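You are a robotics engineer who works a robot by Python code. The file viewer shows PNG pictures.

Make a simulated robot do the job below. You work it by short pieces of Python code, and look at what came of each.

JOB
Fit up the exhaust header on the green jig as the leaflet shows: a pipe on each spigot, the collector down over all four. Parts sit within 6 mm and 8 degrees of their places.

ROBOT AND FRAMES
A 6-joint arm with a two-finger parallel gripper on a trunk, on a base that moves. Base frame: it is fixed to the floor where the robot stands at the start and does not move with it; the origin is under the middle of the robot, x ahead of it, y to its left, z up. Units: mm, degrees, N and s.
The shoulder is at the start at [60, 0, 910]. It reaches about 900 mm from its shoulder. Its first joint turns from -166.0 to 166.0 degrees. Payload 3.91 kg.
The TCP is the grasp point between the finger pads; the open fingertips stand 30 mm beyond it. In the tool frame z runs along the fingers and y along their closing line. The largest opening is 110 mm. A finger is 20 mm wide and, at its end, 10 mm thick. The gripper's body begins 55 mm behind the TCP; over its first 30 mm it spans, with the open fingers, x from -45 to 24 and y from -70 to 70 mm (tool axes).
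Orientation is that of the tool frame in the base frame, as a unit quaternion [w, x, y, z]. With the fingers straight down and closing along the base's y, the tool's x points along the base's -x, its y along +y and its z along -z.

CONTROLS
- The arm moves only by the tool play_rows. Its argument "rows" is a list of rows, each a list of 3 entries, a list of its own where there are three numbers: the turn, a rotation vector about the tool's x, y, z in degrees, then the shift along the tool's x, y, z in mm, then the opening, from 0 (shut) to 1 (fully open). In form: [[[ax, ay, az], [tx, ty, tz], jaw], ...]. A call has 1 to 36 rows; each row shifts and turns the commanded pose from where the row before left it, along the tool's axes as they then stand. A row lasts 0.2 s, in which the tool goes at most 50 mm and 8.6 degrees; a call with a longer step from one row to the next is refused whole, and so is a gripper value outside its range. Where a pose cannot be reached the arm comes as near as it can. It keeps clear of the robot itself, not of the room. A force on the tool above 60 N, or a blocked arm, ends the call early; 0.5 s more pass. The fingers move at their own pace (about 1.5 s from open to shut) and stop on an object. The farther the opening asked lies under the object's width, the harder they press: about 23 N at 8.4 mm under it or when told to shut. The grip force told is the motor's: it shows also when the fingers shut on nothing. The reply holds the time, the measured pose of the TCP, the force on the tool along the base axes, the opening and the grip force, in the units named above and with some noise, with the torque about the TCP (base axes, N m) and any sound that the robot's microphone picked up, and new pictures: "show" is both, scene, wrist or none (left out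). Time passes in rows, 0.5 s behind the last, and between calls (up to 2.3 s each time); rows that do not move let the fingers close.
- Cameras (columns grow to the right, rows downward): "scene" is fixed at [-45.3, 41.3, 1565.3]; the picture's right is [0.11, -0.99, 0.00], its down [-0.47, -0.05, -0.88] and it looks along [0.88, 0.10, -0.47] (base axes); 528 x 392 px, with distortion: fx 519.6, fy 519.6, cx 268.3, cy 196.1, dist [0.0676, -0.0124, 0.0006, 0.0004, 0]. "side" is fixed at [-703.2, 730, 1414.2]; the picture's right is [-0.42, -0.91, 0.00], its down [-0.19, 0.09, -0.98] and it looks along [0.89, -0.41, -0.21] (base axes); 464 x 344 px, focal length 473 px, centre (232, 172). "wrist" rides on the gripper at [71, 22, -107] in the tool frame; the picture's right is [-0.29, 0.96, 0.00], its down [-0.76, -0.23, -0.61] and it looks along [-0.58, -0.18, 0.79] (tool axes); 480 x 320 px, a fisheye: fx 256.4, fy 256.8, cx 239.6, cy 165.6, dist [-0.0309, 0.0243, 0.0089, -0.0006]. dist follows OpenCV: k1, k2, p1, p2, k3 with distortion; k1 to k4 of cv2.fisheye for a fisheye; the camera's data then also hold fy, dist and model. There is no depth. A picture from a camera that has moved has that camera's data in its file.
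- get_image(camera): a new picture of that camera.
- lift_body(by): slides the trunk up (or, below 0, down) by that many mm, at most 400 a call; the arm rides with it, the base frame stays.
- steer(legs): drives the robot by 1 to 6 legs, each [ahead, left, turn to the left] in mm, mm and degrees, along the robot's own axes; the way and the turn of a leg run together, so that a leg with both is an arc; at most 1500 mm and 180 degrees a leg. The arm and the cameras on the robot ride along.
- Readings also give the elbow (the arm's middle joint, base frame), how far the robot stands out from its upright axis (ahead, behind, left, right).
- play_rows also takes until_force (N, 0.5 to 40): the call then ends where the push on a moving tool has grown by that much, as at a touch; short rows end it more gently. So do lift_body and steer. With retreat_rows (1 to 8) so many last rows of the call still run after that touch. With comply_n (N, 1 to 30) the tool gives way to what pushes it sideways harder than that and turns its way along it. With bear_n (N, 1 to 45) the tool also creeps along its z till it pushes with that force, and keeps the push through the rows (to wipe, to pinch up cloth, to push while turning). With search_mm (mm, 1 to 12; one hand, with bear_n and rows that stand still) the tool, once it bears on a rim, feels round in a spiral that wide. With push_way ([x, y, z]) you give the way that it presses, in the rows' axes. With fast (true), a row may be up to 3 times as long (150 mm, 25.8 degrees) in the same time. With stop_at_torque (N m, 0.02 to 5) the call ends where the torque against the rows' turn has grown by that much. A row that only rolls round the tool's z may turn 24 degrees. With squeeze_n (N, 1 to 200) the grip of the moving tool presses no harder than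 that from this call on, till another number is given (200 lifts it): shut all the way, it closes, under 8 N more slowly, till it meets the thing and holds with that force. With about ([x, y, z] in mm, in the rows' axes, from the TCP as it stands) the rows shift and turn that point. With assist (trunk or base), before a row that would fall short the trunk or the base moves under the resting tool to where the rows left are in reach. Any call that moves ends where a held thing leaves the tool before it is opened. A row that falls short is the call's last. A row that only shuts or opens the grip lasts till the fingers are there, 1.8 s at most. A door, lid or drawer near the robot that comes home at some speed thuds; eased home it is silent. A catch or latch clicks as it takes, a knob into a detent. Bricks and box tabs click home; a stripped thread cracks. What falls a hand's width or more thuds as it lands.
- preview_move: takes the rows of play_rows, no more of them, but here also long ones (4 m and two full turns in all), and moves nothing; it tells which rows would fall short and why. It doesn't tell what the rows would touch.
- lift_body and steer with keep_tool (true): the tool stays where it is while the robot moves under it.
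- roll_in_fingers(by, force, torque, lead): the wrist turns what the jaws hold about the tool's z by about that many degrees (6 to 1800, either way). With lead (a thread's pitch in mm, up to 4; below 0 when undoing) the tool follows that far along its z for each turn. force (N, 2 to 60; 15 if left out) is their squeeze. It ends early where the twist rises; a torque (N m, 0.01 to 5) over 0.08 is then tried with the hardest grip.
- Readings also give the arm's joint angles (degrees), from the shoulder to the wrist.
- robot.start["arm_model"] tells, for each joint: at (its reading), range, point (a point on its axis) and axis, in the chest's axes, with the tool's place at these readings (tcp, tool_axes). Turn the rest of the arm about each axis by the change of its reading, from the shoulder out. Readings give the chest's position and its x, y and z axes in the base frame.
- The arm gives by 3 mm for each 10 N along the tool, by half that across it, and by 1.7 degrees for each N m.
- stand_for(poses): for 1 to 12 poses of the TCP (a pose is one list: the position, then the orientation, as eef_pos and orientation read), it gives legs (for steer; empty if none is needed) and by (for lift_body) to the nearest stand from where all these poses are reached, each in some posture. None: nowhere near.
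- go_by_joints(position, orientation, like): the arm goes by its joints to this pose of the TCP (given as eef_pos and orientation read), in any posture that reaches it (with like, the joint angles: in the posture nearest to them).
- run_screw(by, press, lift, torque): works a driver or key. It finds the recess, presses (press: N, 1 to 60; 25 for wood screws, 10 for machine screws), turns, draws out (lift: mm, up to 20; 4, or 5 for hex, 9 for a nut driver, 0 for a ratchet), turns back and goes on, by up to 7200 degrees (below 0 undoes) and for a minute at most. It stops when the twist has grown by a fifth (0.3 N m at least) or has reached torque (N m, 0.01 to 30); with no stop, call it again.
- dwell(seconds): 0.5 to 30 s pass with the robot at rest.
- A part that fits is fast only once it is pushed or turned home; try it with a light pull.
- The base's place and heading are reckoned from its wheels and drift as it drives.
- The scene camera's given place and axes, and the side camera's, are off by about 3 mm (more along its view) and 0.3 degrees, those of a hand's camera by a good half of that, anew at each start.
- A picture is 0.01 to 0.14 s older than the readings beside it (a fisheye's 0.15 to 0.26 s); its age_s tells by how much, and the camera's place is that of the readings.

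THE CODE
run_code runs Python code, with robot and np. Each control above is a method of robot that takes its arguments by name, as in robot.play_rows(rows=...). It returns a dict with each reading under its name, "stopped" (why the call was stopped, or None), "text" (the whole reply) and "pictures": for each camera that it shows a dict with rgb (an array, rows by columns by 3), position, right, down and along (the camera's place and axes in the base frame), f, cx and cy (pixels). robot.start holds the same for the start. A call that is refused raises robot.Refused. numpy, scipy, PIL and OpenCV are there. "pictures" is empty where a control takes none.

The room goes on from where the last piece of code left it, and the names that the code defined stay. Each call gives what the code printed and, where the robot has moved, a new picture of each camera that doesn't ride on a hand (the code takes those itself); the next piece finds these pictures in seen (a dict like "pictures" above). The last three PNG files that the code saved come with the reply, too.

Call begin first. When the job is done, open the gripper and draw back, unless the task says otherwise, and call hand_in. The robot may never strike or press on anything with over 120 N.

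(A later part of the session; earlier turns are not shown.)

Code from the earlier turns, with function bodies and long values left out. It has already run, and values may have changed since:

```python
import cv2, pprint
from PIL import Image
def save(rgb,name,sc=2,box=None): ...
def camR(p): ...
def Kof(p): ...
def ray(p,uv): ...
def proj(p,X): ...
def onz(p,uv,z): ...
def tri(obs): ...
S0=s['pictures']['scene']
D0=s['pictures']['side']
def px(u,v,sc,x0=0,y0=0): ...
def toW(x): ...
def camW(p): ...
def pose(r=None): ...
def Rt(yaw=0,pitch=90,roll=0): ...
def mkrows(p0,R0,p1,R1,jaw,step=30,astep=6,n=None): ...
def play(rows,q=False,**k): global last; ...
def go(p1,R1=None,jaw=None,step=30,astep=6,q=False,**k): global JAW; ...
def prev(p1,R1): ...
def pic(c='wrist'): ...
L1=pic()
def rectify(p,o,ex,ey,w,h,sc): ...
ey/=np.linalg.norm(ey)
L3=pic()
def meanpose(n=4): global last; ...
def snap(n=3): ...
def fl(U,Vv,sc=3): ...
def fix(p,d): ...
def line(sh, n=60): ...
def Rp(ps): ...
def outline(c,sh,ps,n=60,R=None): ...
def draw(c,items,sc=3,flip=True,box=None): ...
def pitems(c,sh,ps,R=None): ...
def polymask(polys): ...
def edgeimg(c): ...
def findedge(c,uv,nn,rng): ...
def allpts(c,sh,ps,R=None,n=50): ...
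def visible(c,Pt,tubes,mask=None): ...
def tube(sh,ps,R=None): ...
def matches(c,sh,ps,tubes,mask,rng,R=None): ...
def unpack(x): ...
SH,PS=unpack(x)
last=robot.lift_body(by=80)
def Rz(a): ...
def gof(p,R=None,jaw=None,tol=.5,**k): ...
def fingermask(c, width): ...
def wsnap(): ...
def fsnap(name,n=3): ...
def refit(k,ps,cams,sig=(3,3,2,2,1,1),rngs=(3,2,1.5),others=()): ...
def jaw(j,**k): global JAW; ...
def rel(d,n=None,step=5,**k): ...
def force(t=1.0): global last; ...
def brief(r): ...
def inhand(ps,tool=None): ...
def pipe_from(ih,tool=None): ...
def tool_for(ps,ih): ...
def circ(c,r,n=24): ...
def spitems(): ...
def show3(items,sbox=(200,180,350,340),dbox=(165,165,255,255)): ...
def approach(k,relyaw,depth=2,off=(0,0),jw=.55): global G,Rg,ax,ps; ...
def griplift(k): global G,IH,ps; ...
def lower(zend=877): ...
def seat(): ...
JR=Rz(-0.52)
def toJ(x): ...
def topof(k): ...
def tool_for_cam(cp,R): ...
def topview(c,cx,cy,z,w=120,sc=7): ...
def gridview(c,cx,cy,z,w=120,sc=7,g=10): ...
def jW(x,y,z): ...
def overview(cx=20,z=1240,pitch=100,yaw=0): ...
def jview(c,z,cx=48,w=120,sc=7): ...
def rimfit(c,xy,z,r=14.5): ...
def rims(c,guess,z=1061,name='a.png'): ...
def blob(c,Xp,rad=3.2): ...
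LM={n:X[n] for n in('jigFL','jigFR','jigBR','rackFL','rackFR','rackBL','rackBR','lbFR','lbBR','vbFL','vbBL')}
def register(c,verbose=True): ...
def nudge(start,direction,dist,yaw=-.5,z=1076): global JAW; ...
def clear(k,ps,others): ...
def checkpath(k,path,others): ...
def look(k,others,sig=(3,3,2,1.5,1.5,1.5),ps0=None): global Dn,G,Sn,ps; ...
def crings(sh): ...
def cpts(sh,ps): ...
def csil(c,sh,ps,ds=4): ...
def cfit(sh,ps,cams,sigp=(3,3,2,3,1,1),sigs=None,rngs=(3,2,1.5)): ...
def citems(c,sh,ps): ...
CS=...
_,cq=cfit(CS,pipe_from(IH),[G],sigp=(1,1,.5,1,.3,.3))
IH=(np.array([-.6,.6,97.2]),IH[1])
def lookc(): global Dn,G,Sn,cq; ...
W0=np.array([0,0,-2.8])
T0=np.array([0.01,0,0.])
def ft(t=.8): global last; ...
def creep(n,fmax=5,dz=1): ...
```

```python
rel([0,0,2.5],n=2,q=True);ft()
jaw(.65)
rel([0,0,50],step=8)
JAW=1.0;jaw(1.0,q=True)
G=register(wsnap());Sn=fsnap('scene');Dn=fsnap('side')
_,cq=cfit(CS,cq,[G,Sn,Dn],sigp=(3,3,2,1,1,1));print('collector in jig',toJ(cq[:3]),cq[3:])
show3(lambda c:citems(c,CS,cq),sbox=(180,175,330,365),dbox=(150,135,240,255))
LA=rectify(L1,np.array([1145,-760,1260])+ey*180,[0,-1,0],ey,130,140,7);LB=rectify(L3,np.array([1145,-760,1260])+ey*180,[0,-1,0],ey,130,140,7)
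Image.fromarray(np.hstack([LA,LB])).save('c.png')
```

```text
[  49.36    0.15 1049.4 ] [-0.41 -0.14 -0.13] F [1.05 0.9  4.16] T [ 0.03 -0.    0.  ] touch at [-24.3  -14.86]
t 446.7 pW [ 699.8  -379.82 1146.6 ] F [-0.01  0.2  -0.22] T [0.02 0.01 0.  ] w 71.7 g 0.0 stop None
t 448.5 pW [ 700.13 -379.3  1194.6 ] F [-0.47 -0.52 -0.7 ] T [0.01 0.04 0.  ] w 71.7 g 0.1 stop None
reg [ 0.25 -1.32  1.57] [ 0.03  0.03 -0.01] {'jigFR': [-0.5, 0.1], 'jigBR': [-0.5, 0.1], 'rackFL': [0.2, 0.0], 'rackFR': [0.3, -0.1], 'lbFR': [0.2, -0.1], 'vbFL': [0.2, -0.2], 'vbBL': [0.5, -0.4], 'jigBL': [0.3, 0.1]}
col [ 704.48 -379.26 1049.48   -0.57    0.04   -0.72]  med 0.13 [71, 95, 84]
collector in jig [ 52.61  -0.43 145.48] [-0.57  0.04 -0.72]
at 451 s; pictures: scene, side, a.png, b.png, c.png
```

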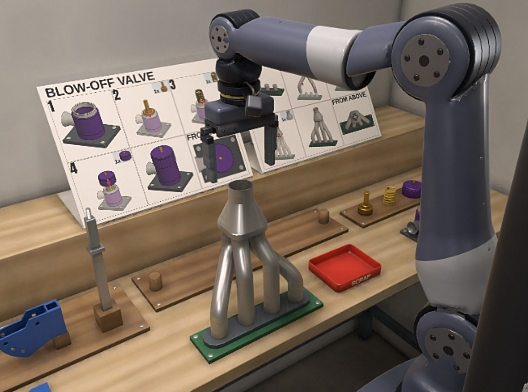

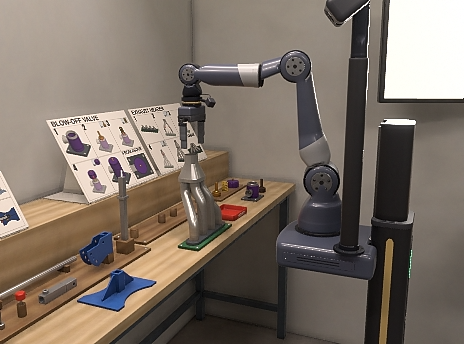

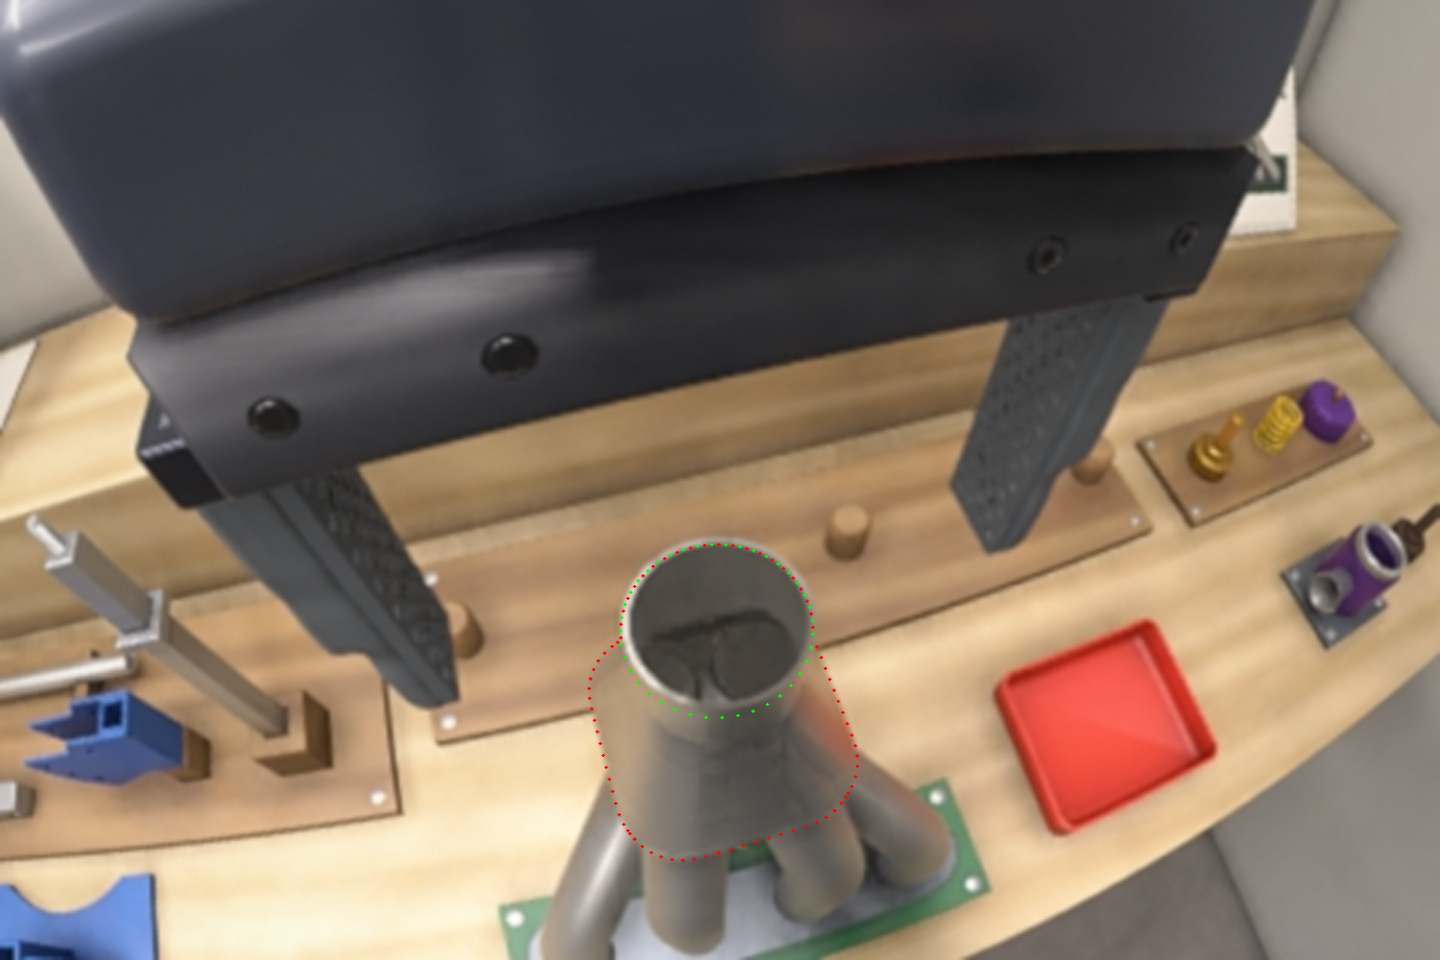

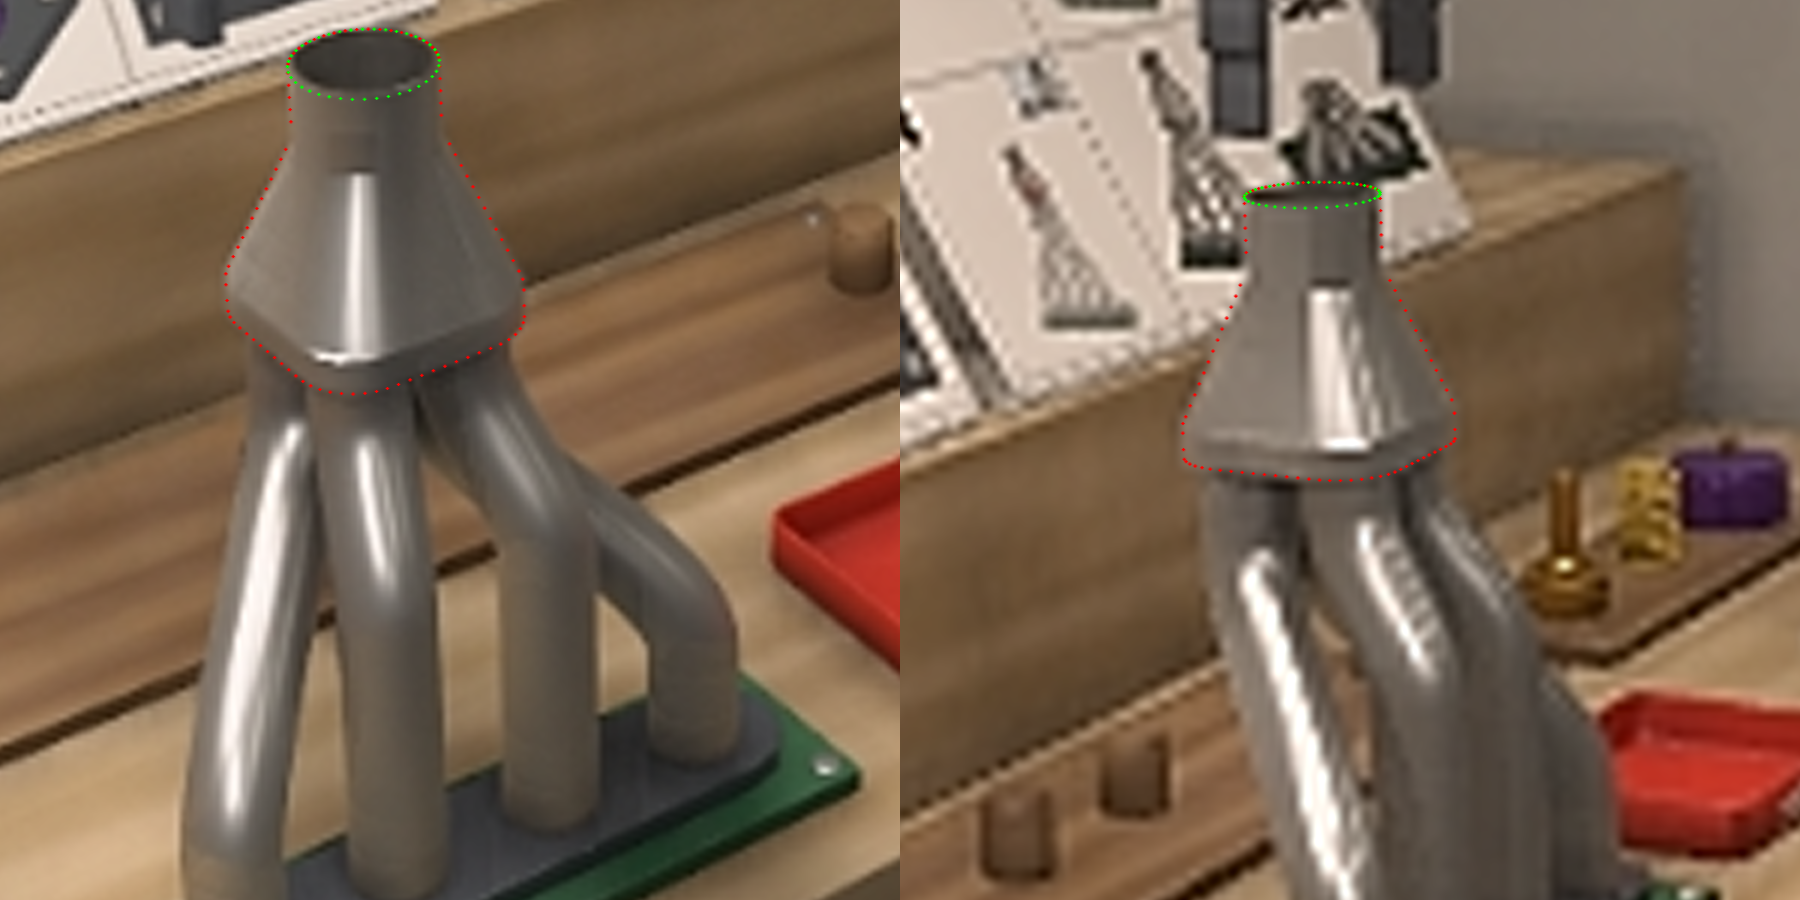

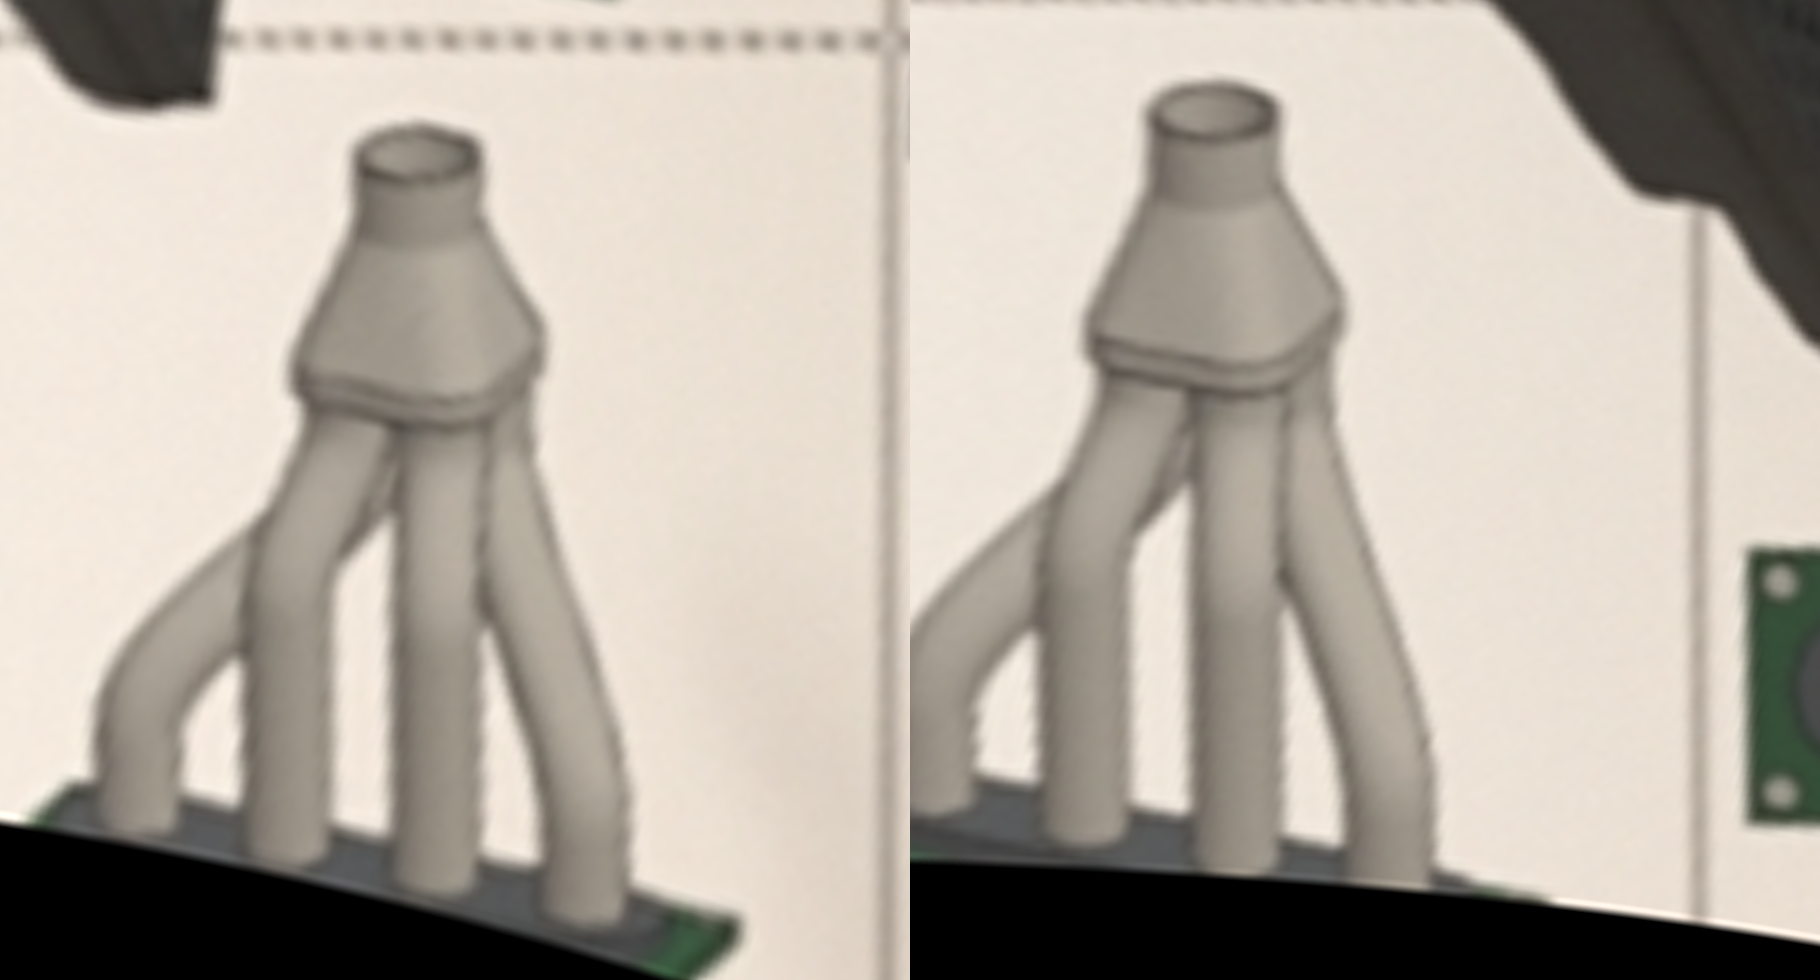

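```python
rel([0,0,25],step=15,q=True)
go([720,-700,1220],Rt(-10,70),step=25)
prev([890,-830,1135],Rt(-10,52))
go([860,-820,1160],Rt(-10,52),step=20)
go([895,-835,1125],Rt(-10,52),step=10,until_force=5)
L4=wsnap()
go([895,-950,1125],Rt(-15,52),step=10,until_force=5)
L5=wsnap()
save(L4['rgb'][::-1,::-1],'a.png',3);save(L5['rgb'][::-1,::-1],'b.png',3)
go([780,-850,1200],Rt(-10,65),step=20)
```

```text
t 455.2 pW [ 721.49 -699.15 1219.7 ] F [0.48 0.38 0.4 ] T [-0.03 -0.   -0.01] w 109.7 g 0.0 stop None
every row is in reach
t 457.8 pW [ 859.74 -821.35 1161.3 ] F [-0.4  -0.45  0.  ] T [-0.02 -0.02 -0.04] w 109.7 g 0.0 stop None
t 460.4 pW [ 895.21 -836.06 1125.6 ] F [ 0.36 -0.05  0.  ] T [ 0.01 -0.02 -0.01] w 109.7 g 0.1 stop None
t 466.5 pW [ 895.52 -950.04 1125.7 ] F [-0.8   0.31  0.1 ] T [-0.02  0.02 -0.02] w 109.7 g 0.0 stop None
t 469.9 pW [ 779.92 -849.32 1200.3 ] F [-0.97  0.87 -0.6 ] T [-0.01 -0.01  0.01] w 109.7 g 0.0 stop None
at 470 s; pictures: scene, side, a.png, b.png
```

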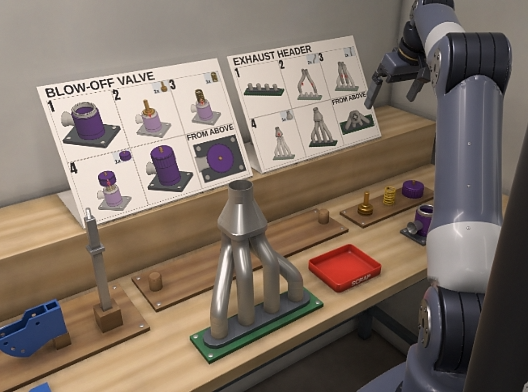

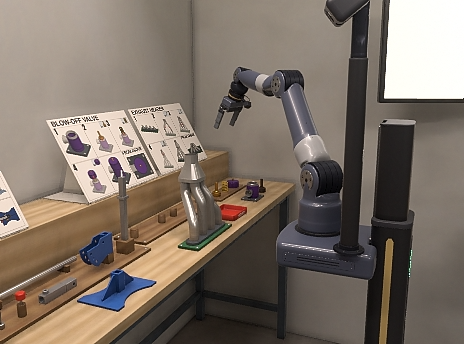

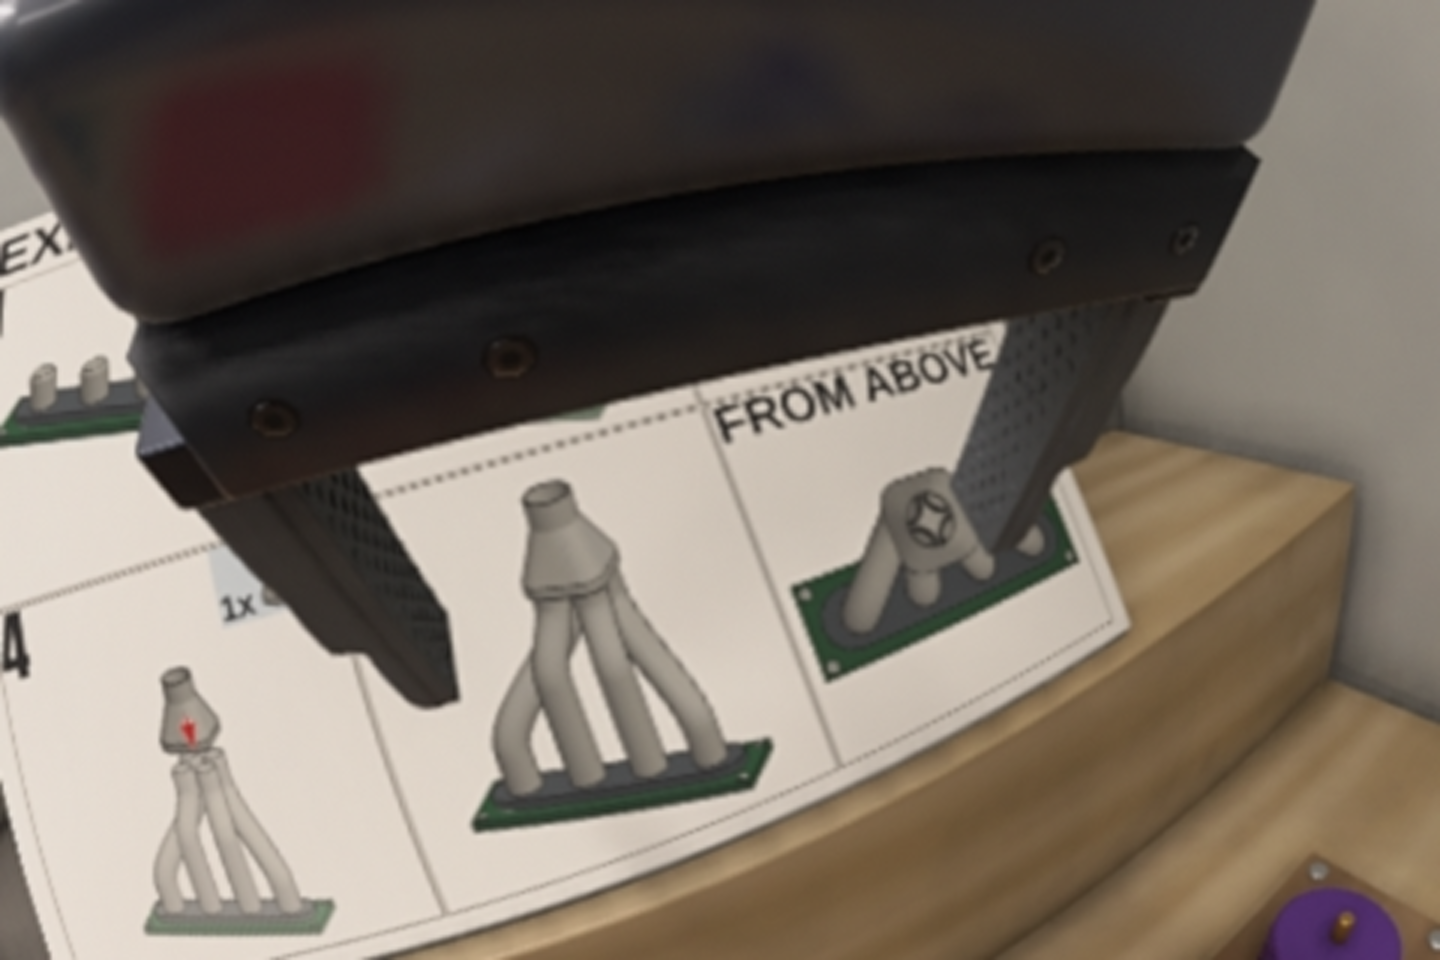

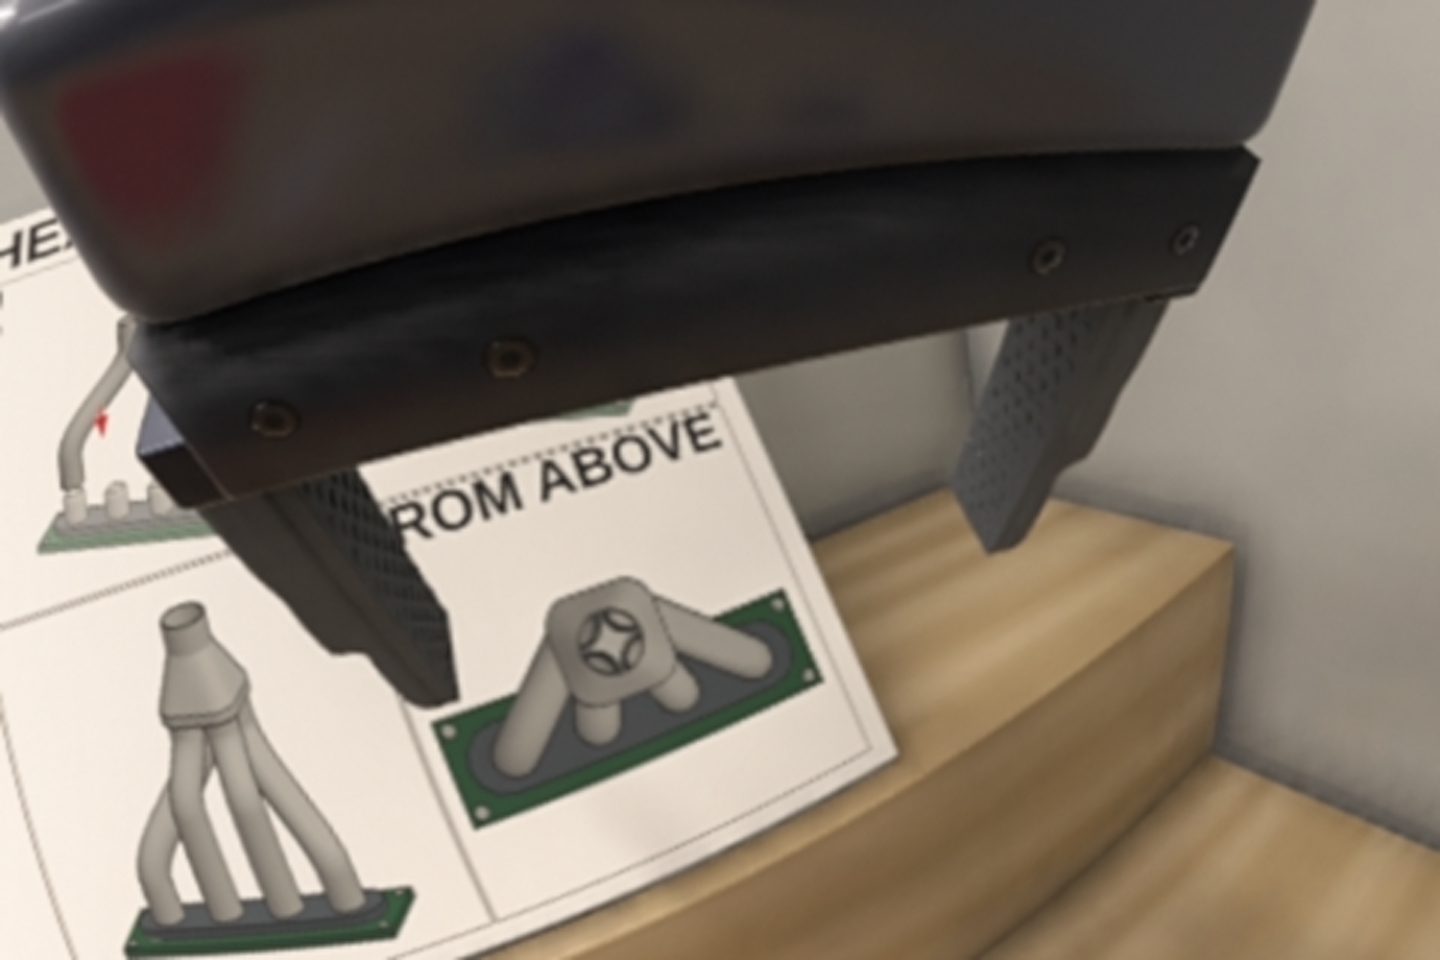

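```python
prs=[((1128,628),(897,757)),((1113,621),(871,747)),((842,767),(494,919)),((805,594),(449,731)),((833,666),(482,813)),((1068,556),(809,675)),((546,492),(183,614)),((930,520),(611,642)),((772,740),(414,888)),((444,914),(76,958))]
Q=[]
for a,b in prs[:9]:
    x,e=tri([(L4,fl(*a)),(L5,fl(*b))]);Q.append(x)
Q=np.array(Q);m=Q.mean(0);n=np.linalg.svd(Q-m)[2][2];print(n,(Q-m)@n)
n=JR@np.array([-np.cos(np.radians(30)),0,np.sin(np.radians(30))]);print(n,(Q-m)@n)
ex_=JR@np.array([0,-1.,0]);ey_=np.cross(ex_,n);ey_*=-np.sign(ey_[2])
o=Q[6]-((Q[6]-m)@n)*n-ex_*70-ey_*12
LA=rectify(L4,o,ex_,ey_,130,135,7)
o2=Q[7]-((Q[7]-m)@n)*n-ex_*75-ey_*30
LT=rectify(L5,o2,ex_,ey_,150,85,10)
Image.fromarray(LA).save('a.png');Image.fromarray(LT).save('b.png')
```

```text
[ 0.86  0.01 -0.5 ] [ 0.71 -0.16 -0.74  0.01 -0.52  0.28  0.53 -0.94  0.84]
[-0.87  0.01  0.5 ] [-2.78 -1.74  1.86  0.72  1.33 -2.04  1.62  0.38  0.64]
at 470 s; pictures: a.png, b.png
```

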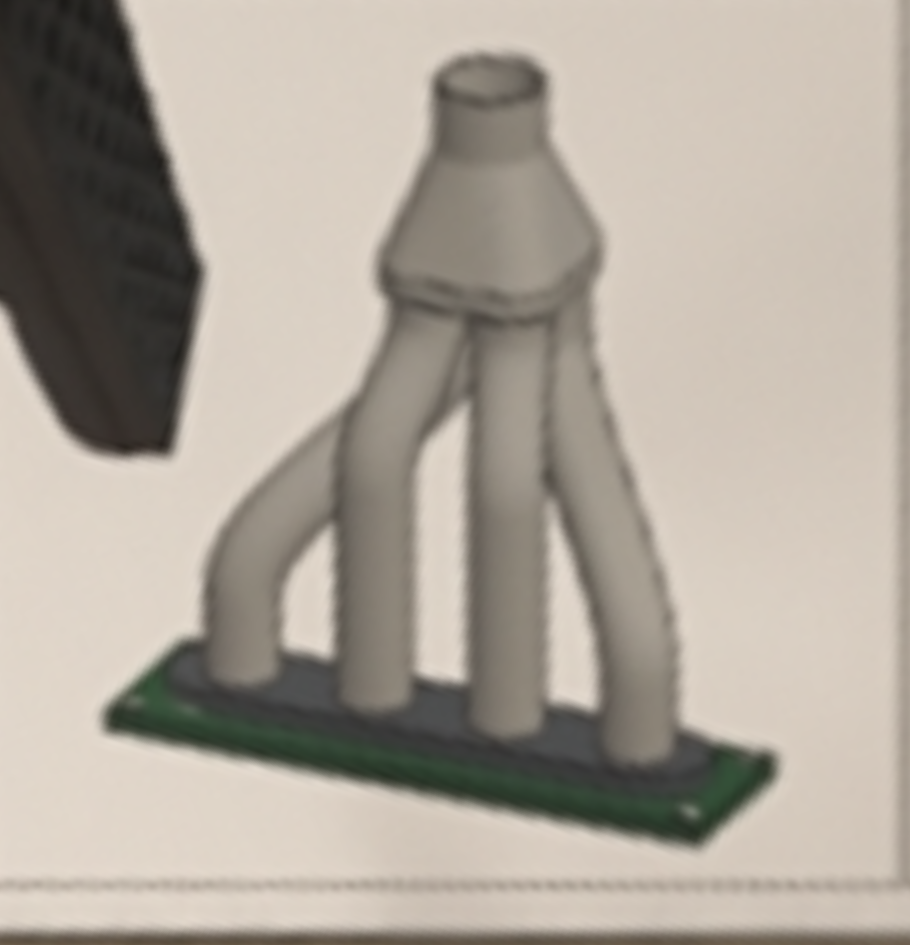

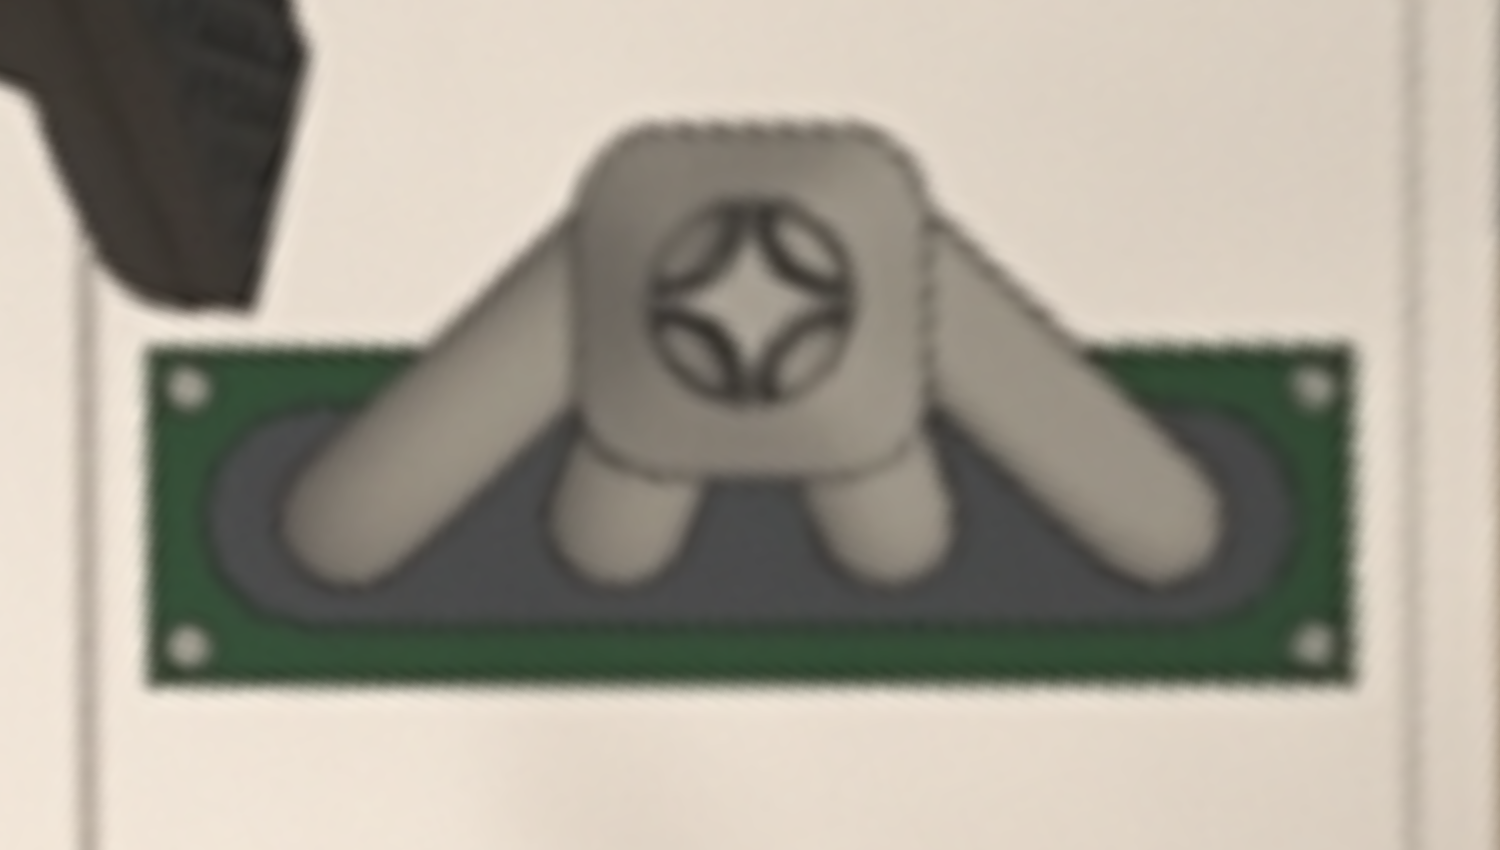

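```python
for n_,(a,b) in dict(jigFL=(-29,126),jigFR=(-29,-126),jigBR=(29,-126),jigBL=(29,126)).items(): LM[n_]=jW(a,b,861)
go([700,-650,1230],Rt(0,88),step=25)
R=Rt(0,100);go(tool_for_cam(jW(45,0,1320),R),R,step=25);F1=register(wsnap())
R=Rt(70,88);go(jW(50,-15,1205),R,step=25);F2=register(wsnap())
R=Rt(-70,88);go(jW(50,15,1205),R,step=25);F3=register(wsnap())
Sn=fsnap('scene');Dn=fsnap('side')
for cams in([F1],[F2],[F3],[Sn,Dn],[F1,F2,F3,Sn,Dn]):
    one=len(cams)==1
    _,c=cfit(CS,cq,cams,sigp=(3,3,.1 if one else 2,1,.5,.5));print('  base',toJ(c[:3]),'mouth',toJ(c[:3]+Rp(c)[:,2]*88.4))
cq=c
for k in(1,2,3,4): PS[k]=refit(k,PS[k]+([0,0,0,0,.7,0] if k in(2,3) else 0),[Sn,Dn],sig=(.5,.5,1,2,1,1),others=[j for j in(1,2,3,4) if j!=k])
Image.fromarray(np.hstack([jview(F1,1050),jview(F1,1138)])).save('a.png')
Image.fromarray(np.vstack([draw(F2,citems(F2,CS,cq),2),draw(F3,citems(F3,CS,cq),2)])).save('b.png')
```

```text
t 472.2 pW [ 700.69 -648.13 1229.6 ] F [ 0.22 -0.06 -0.3 ] T [ 0.01 -0.01  0.02] w 109.7 g 0.1 stop None
t 475.6 pW [ 749.77 -403.82 1202.4 ] F [-0.37  0.33  0.  ] T [ 0.02  0.02 -0.01] w 109.7 g 0.1 stop None
reg [-0.95  0.7   0.14] [0.07 0.05 0.  ] {'jigFR': [-0.1, -0.2], 'jigBR': [-0.1, -0.1], 'rackFR': [0.3, 0.0], 'lbFR': [0.4, 0.2], 'vbFL': [-0.0, 0.0], 'vbBL': [0.5, 0.1], 'jigBL': [-0.1, 0.1]}
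t 479.0 pW [ 701.35 -394.53 1204.4 ] F [0.53 0.74 0.1 ] T [ 0.02 -0.01  0.02] w 109.7 g 0.2 stop None
reg [ 0.39 -0.64 -0.49] [-0.01  0.   -0.14] {'jigFL': [-0.2, 0.1], 'rackBL': [0.5, 0.5], 'lbFR': [0.2, 0.1], 'lbBR': [0.5, 0.5], 'jigBL': [-0.2, -0.8]}
t 484.6 pW [ 701.48 -361.95 1204.8 ] F [0.77 0.25 0.1 ] T [ 0.01 -0.02  0.01] w 109.7 g 0.1 stop None
reg [-1.11  0.01  0.16] [-0.   -0.05 -0.01] {'jigFR': [-0.1, 0.0]}
col [ 703.31 -379.19 1049.47   -0.51    0.07   -0.74]  med 0.14 [59]
  base [ 51.44  -0.38 145.47] mouth [ 51.54   0.76 233.86]
col [ 704.33 -380.25 1049.47   -0.33    0.17    0.89]  med 0.17 [78]
  base [ 52.47  -1.43 145.47] mouth [ 52.74  -2.8  233.86]
col [ 704.08 -378.74 1049.47   -0.85    0.93   -0.86]  med 0.15 [65]
  base [ 52.21   0.08 145.47] mouth [ 53.65   1.4  233.85]
col [ 704.57 -379.29 1049.5    -0.54    0.16   -0.84]  med 0.13 [95, 86]
  base [ 52.7   -0.46 145.5 ] mouth [ 52.95   0.84 233.89]
col [ 704.14 -379.34 1048.23   -0.47    1.22   -0.32]  med 0.26 [62, 76, 66, 96, 88]
  base [ 52.28  -0.52 144.23] mouth [ 54.16  -0.02 232.61]
pipe 1 [ 653.13 -287.46  870.95  -45.6     1.09    0.45] top [ 723.15 -361.09 1058.66] med 0.18 [96, 83]
pipe 2 [ 652.1  -348.3   869.91  -21.19    1.31   -0.26] top [ 685.44 -360.31 1058.77] med 0.15 [101, 91]
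pipe 3 [ 652.03 -409.58  871.09   21.05    0.79   -0.33] top [ 683.09 -396.46 1060.26] med 0.14 [95, 70]
pipe 4 [ 651.48 -469.44  870.5    44.78    0.51   -0.28] top [ 721.59 -398.57 1059.24] med 0.16 [73, 32]
at 485 s; pictures: scene, side, a.png, b.png
```

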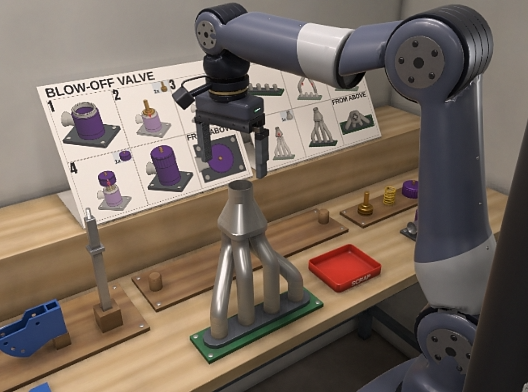

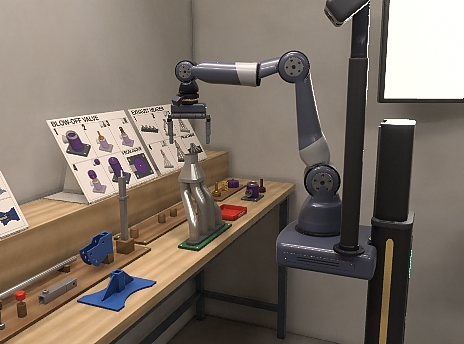

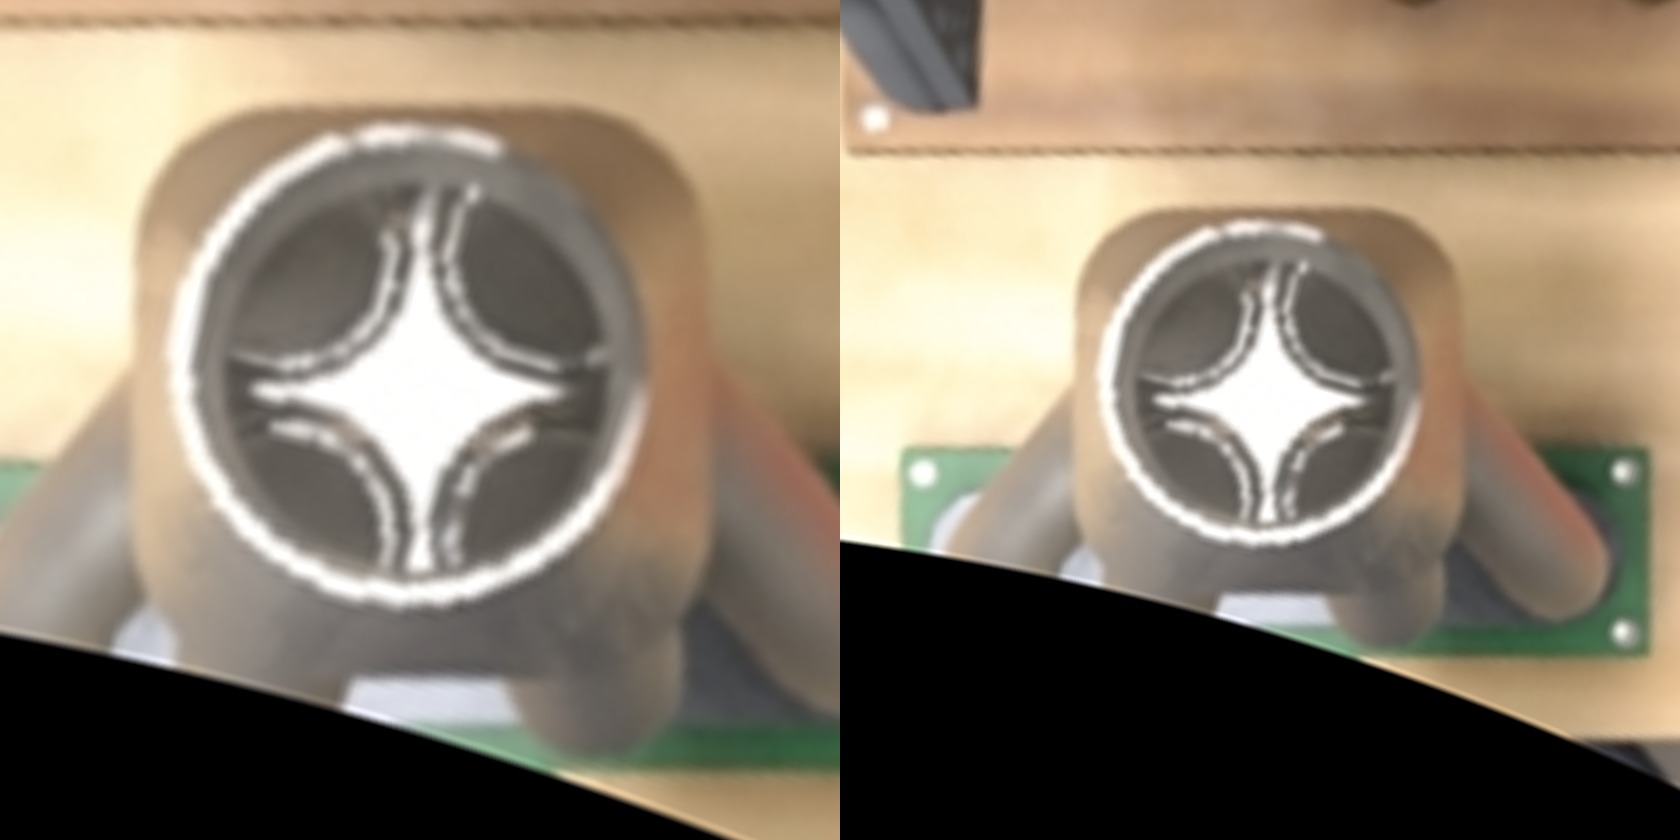

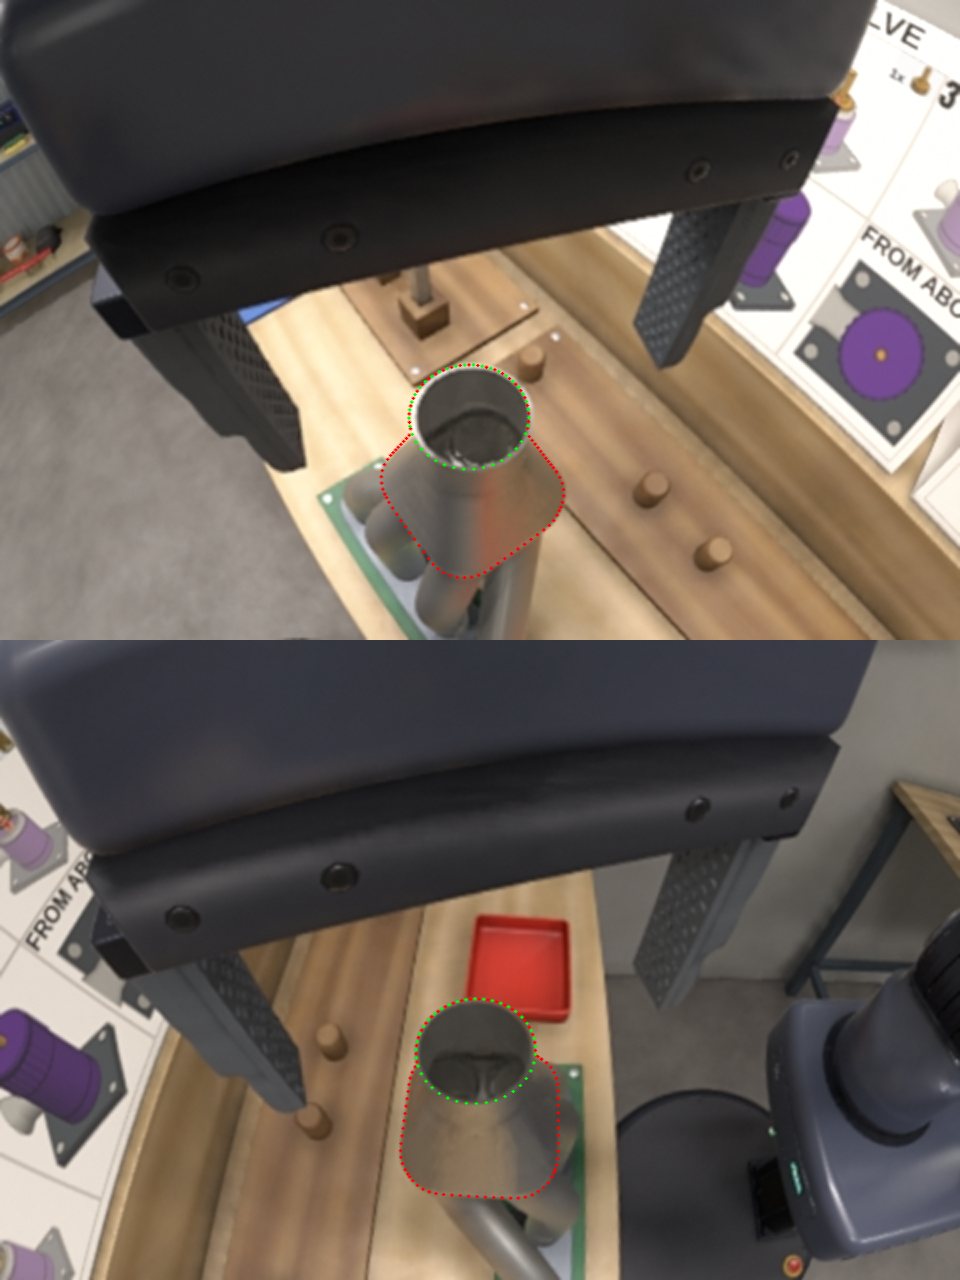

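```python
rel([0,0,30],step=15,q=True)
go([560,-640,1250],Rt(0,85),step=25)
last=robot.dwell(seconds=5);brief(last)
Sn=fsnap('scene');Dn=fsnap('side')
_,c=cfit(CS,cq,[Sn,Dn],sigp=(3,3,2,1,.5,.5));print('base',toJ(c[:3]),c[3:])
save(Sn['rgb'],'a.png',3)
Image.fromarray(np.vstack([np.hstack([S0['rgb'],Sn['rgb']]),np.hstack([cv2.resize(D0['rgb'],(528,392)),cv2.resize(Dn['rgb'],(528,392))])])).save('b.png')
```

```text
t 489.6 pW [ 559.65 -641.43 1250.3 ] F [ 1.   -0.23 -0.6 ] T [-0.01 -0.06 -0.01] w 109.7 g 0.2 stop None
t 494.6 pW [ 559.71 -641.22 1250.2 ] F [-0.11  0.03 -0.03] T [ 0.03  0.   -0.02] w 109.7 g 0.0 stop None
col [ 703.9  -378.93 1049.43   -0.46    1.15   -0.37]  med 0.12 [94, 89]
base [ 52.03  -0.11 145.43] [-0.46  1.15 -0.37]
at 495 s; pictures: scene, side, a.png, b.png
```

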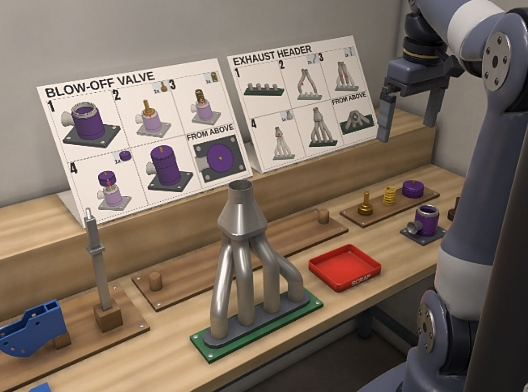

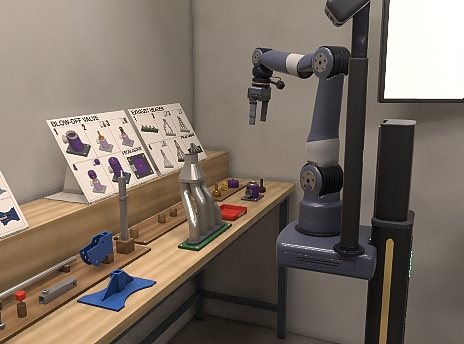

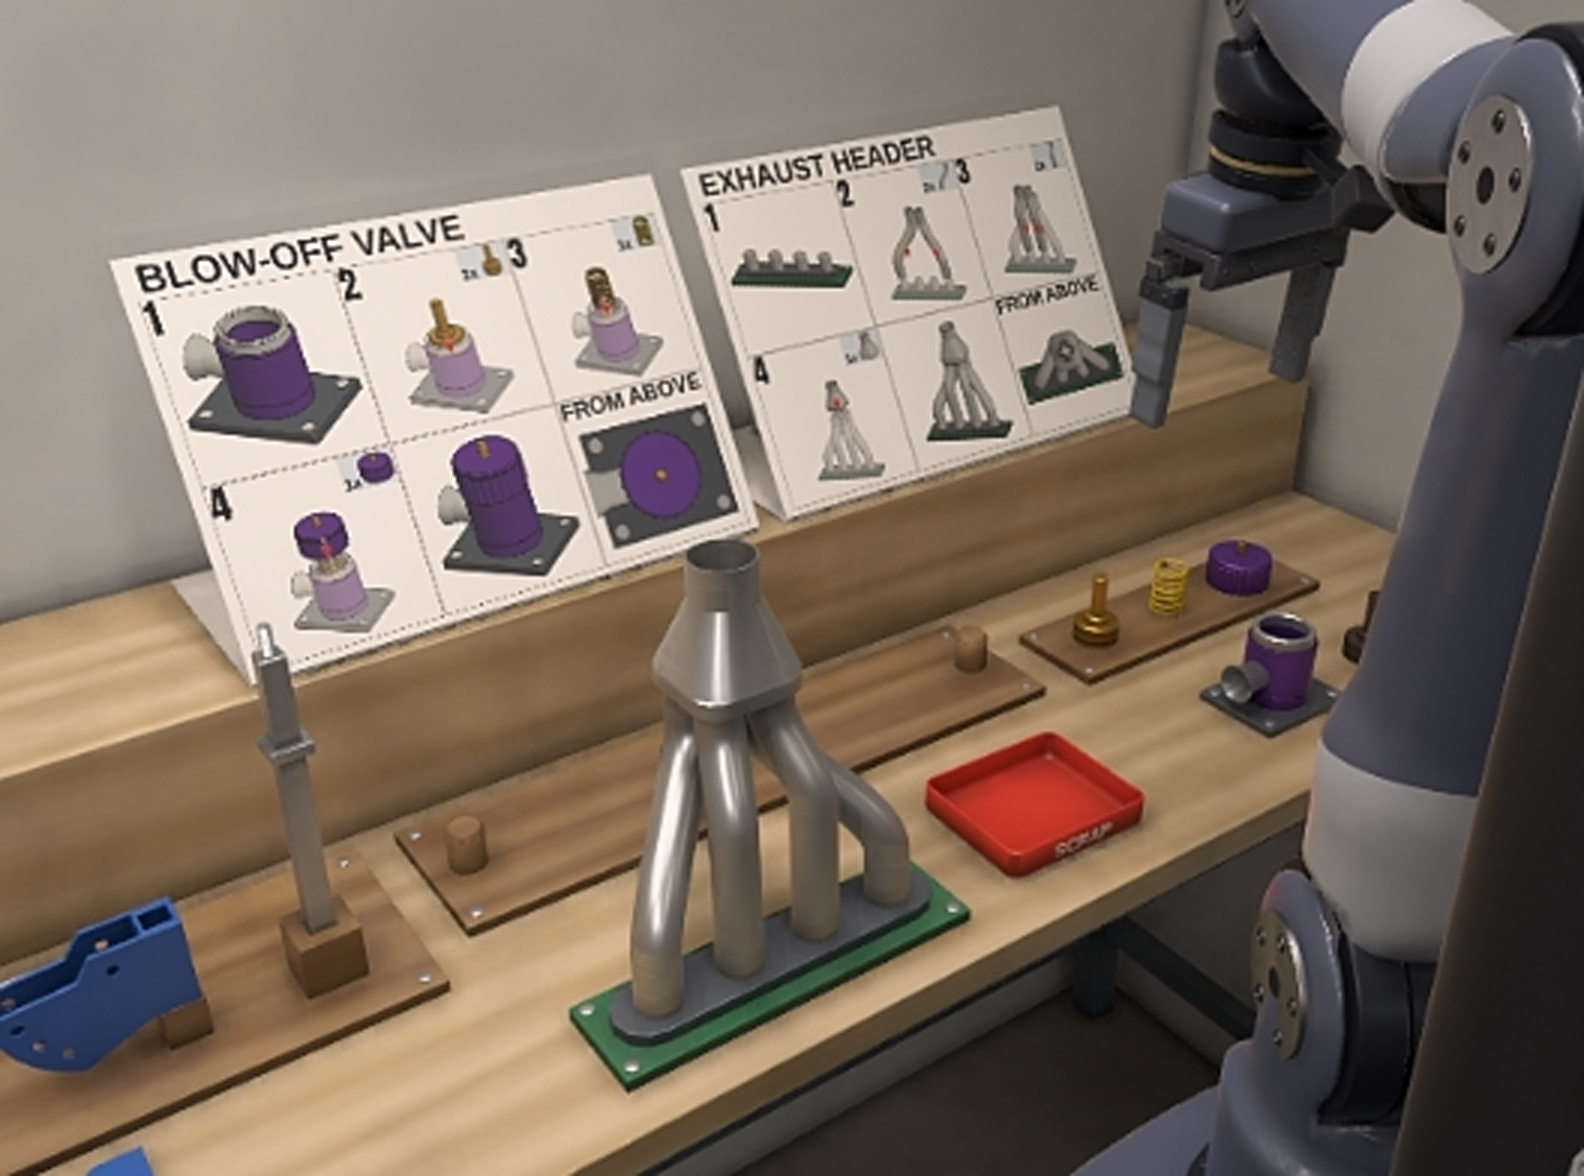

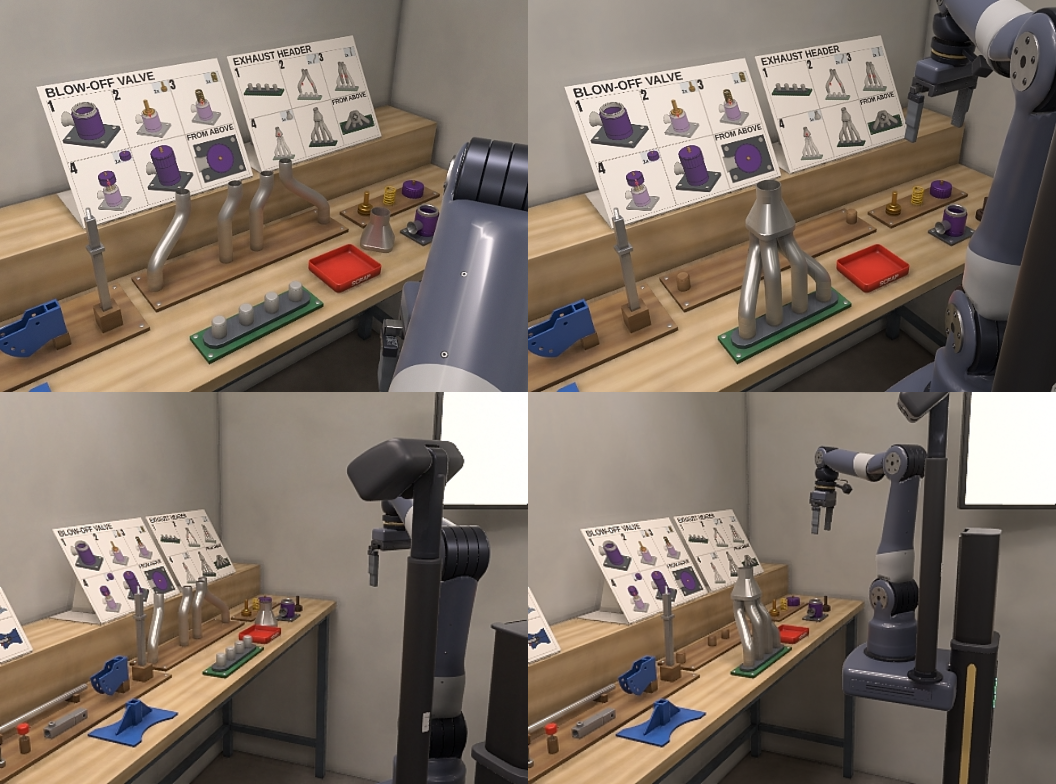

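Request:
hand_in()

```text
Handed in.
```

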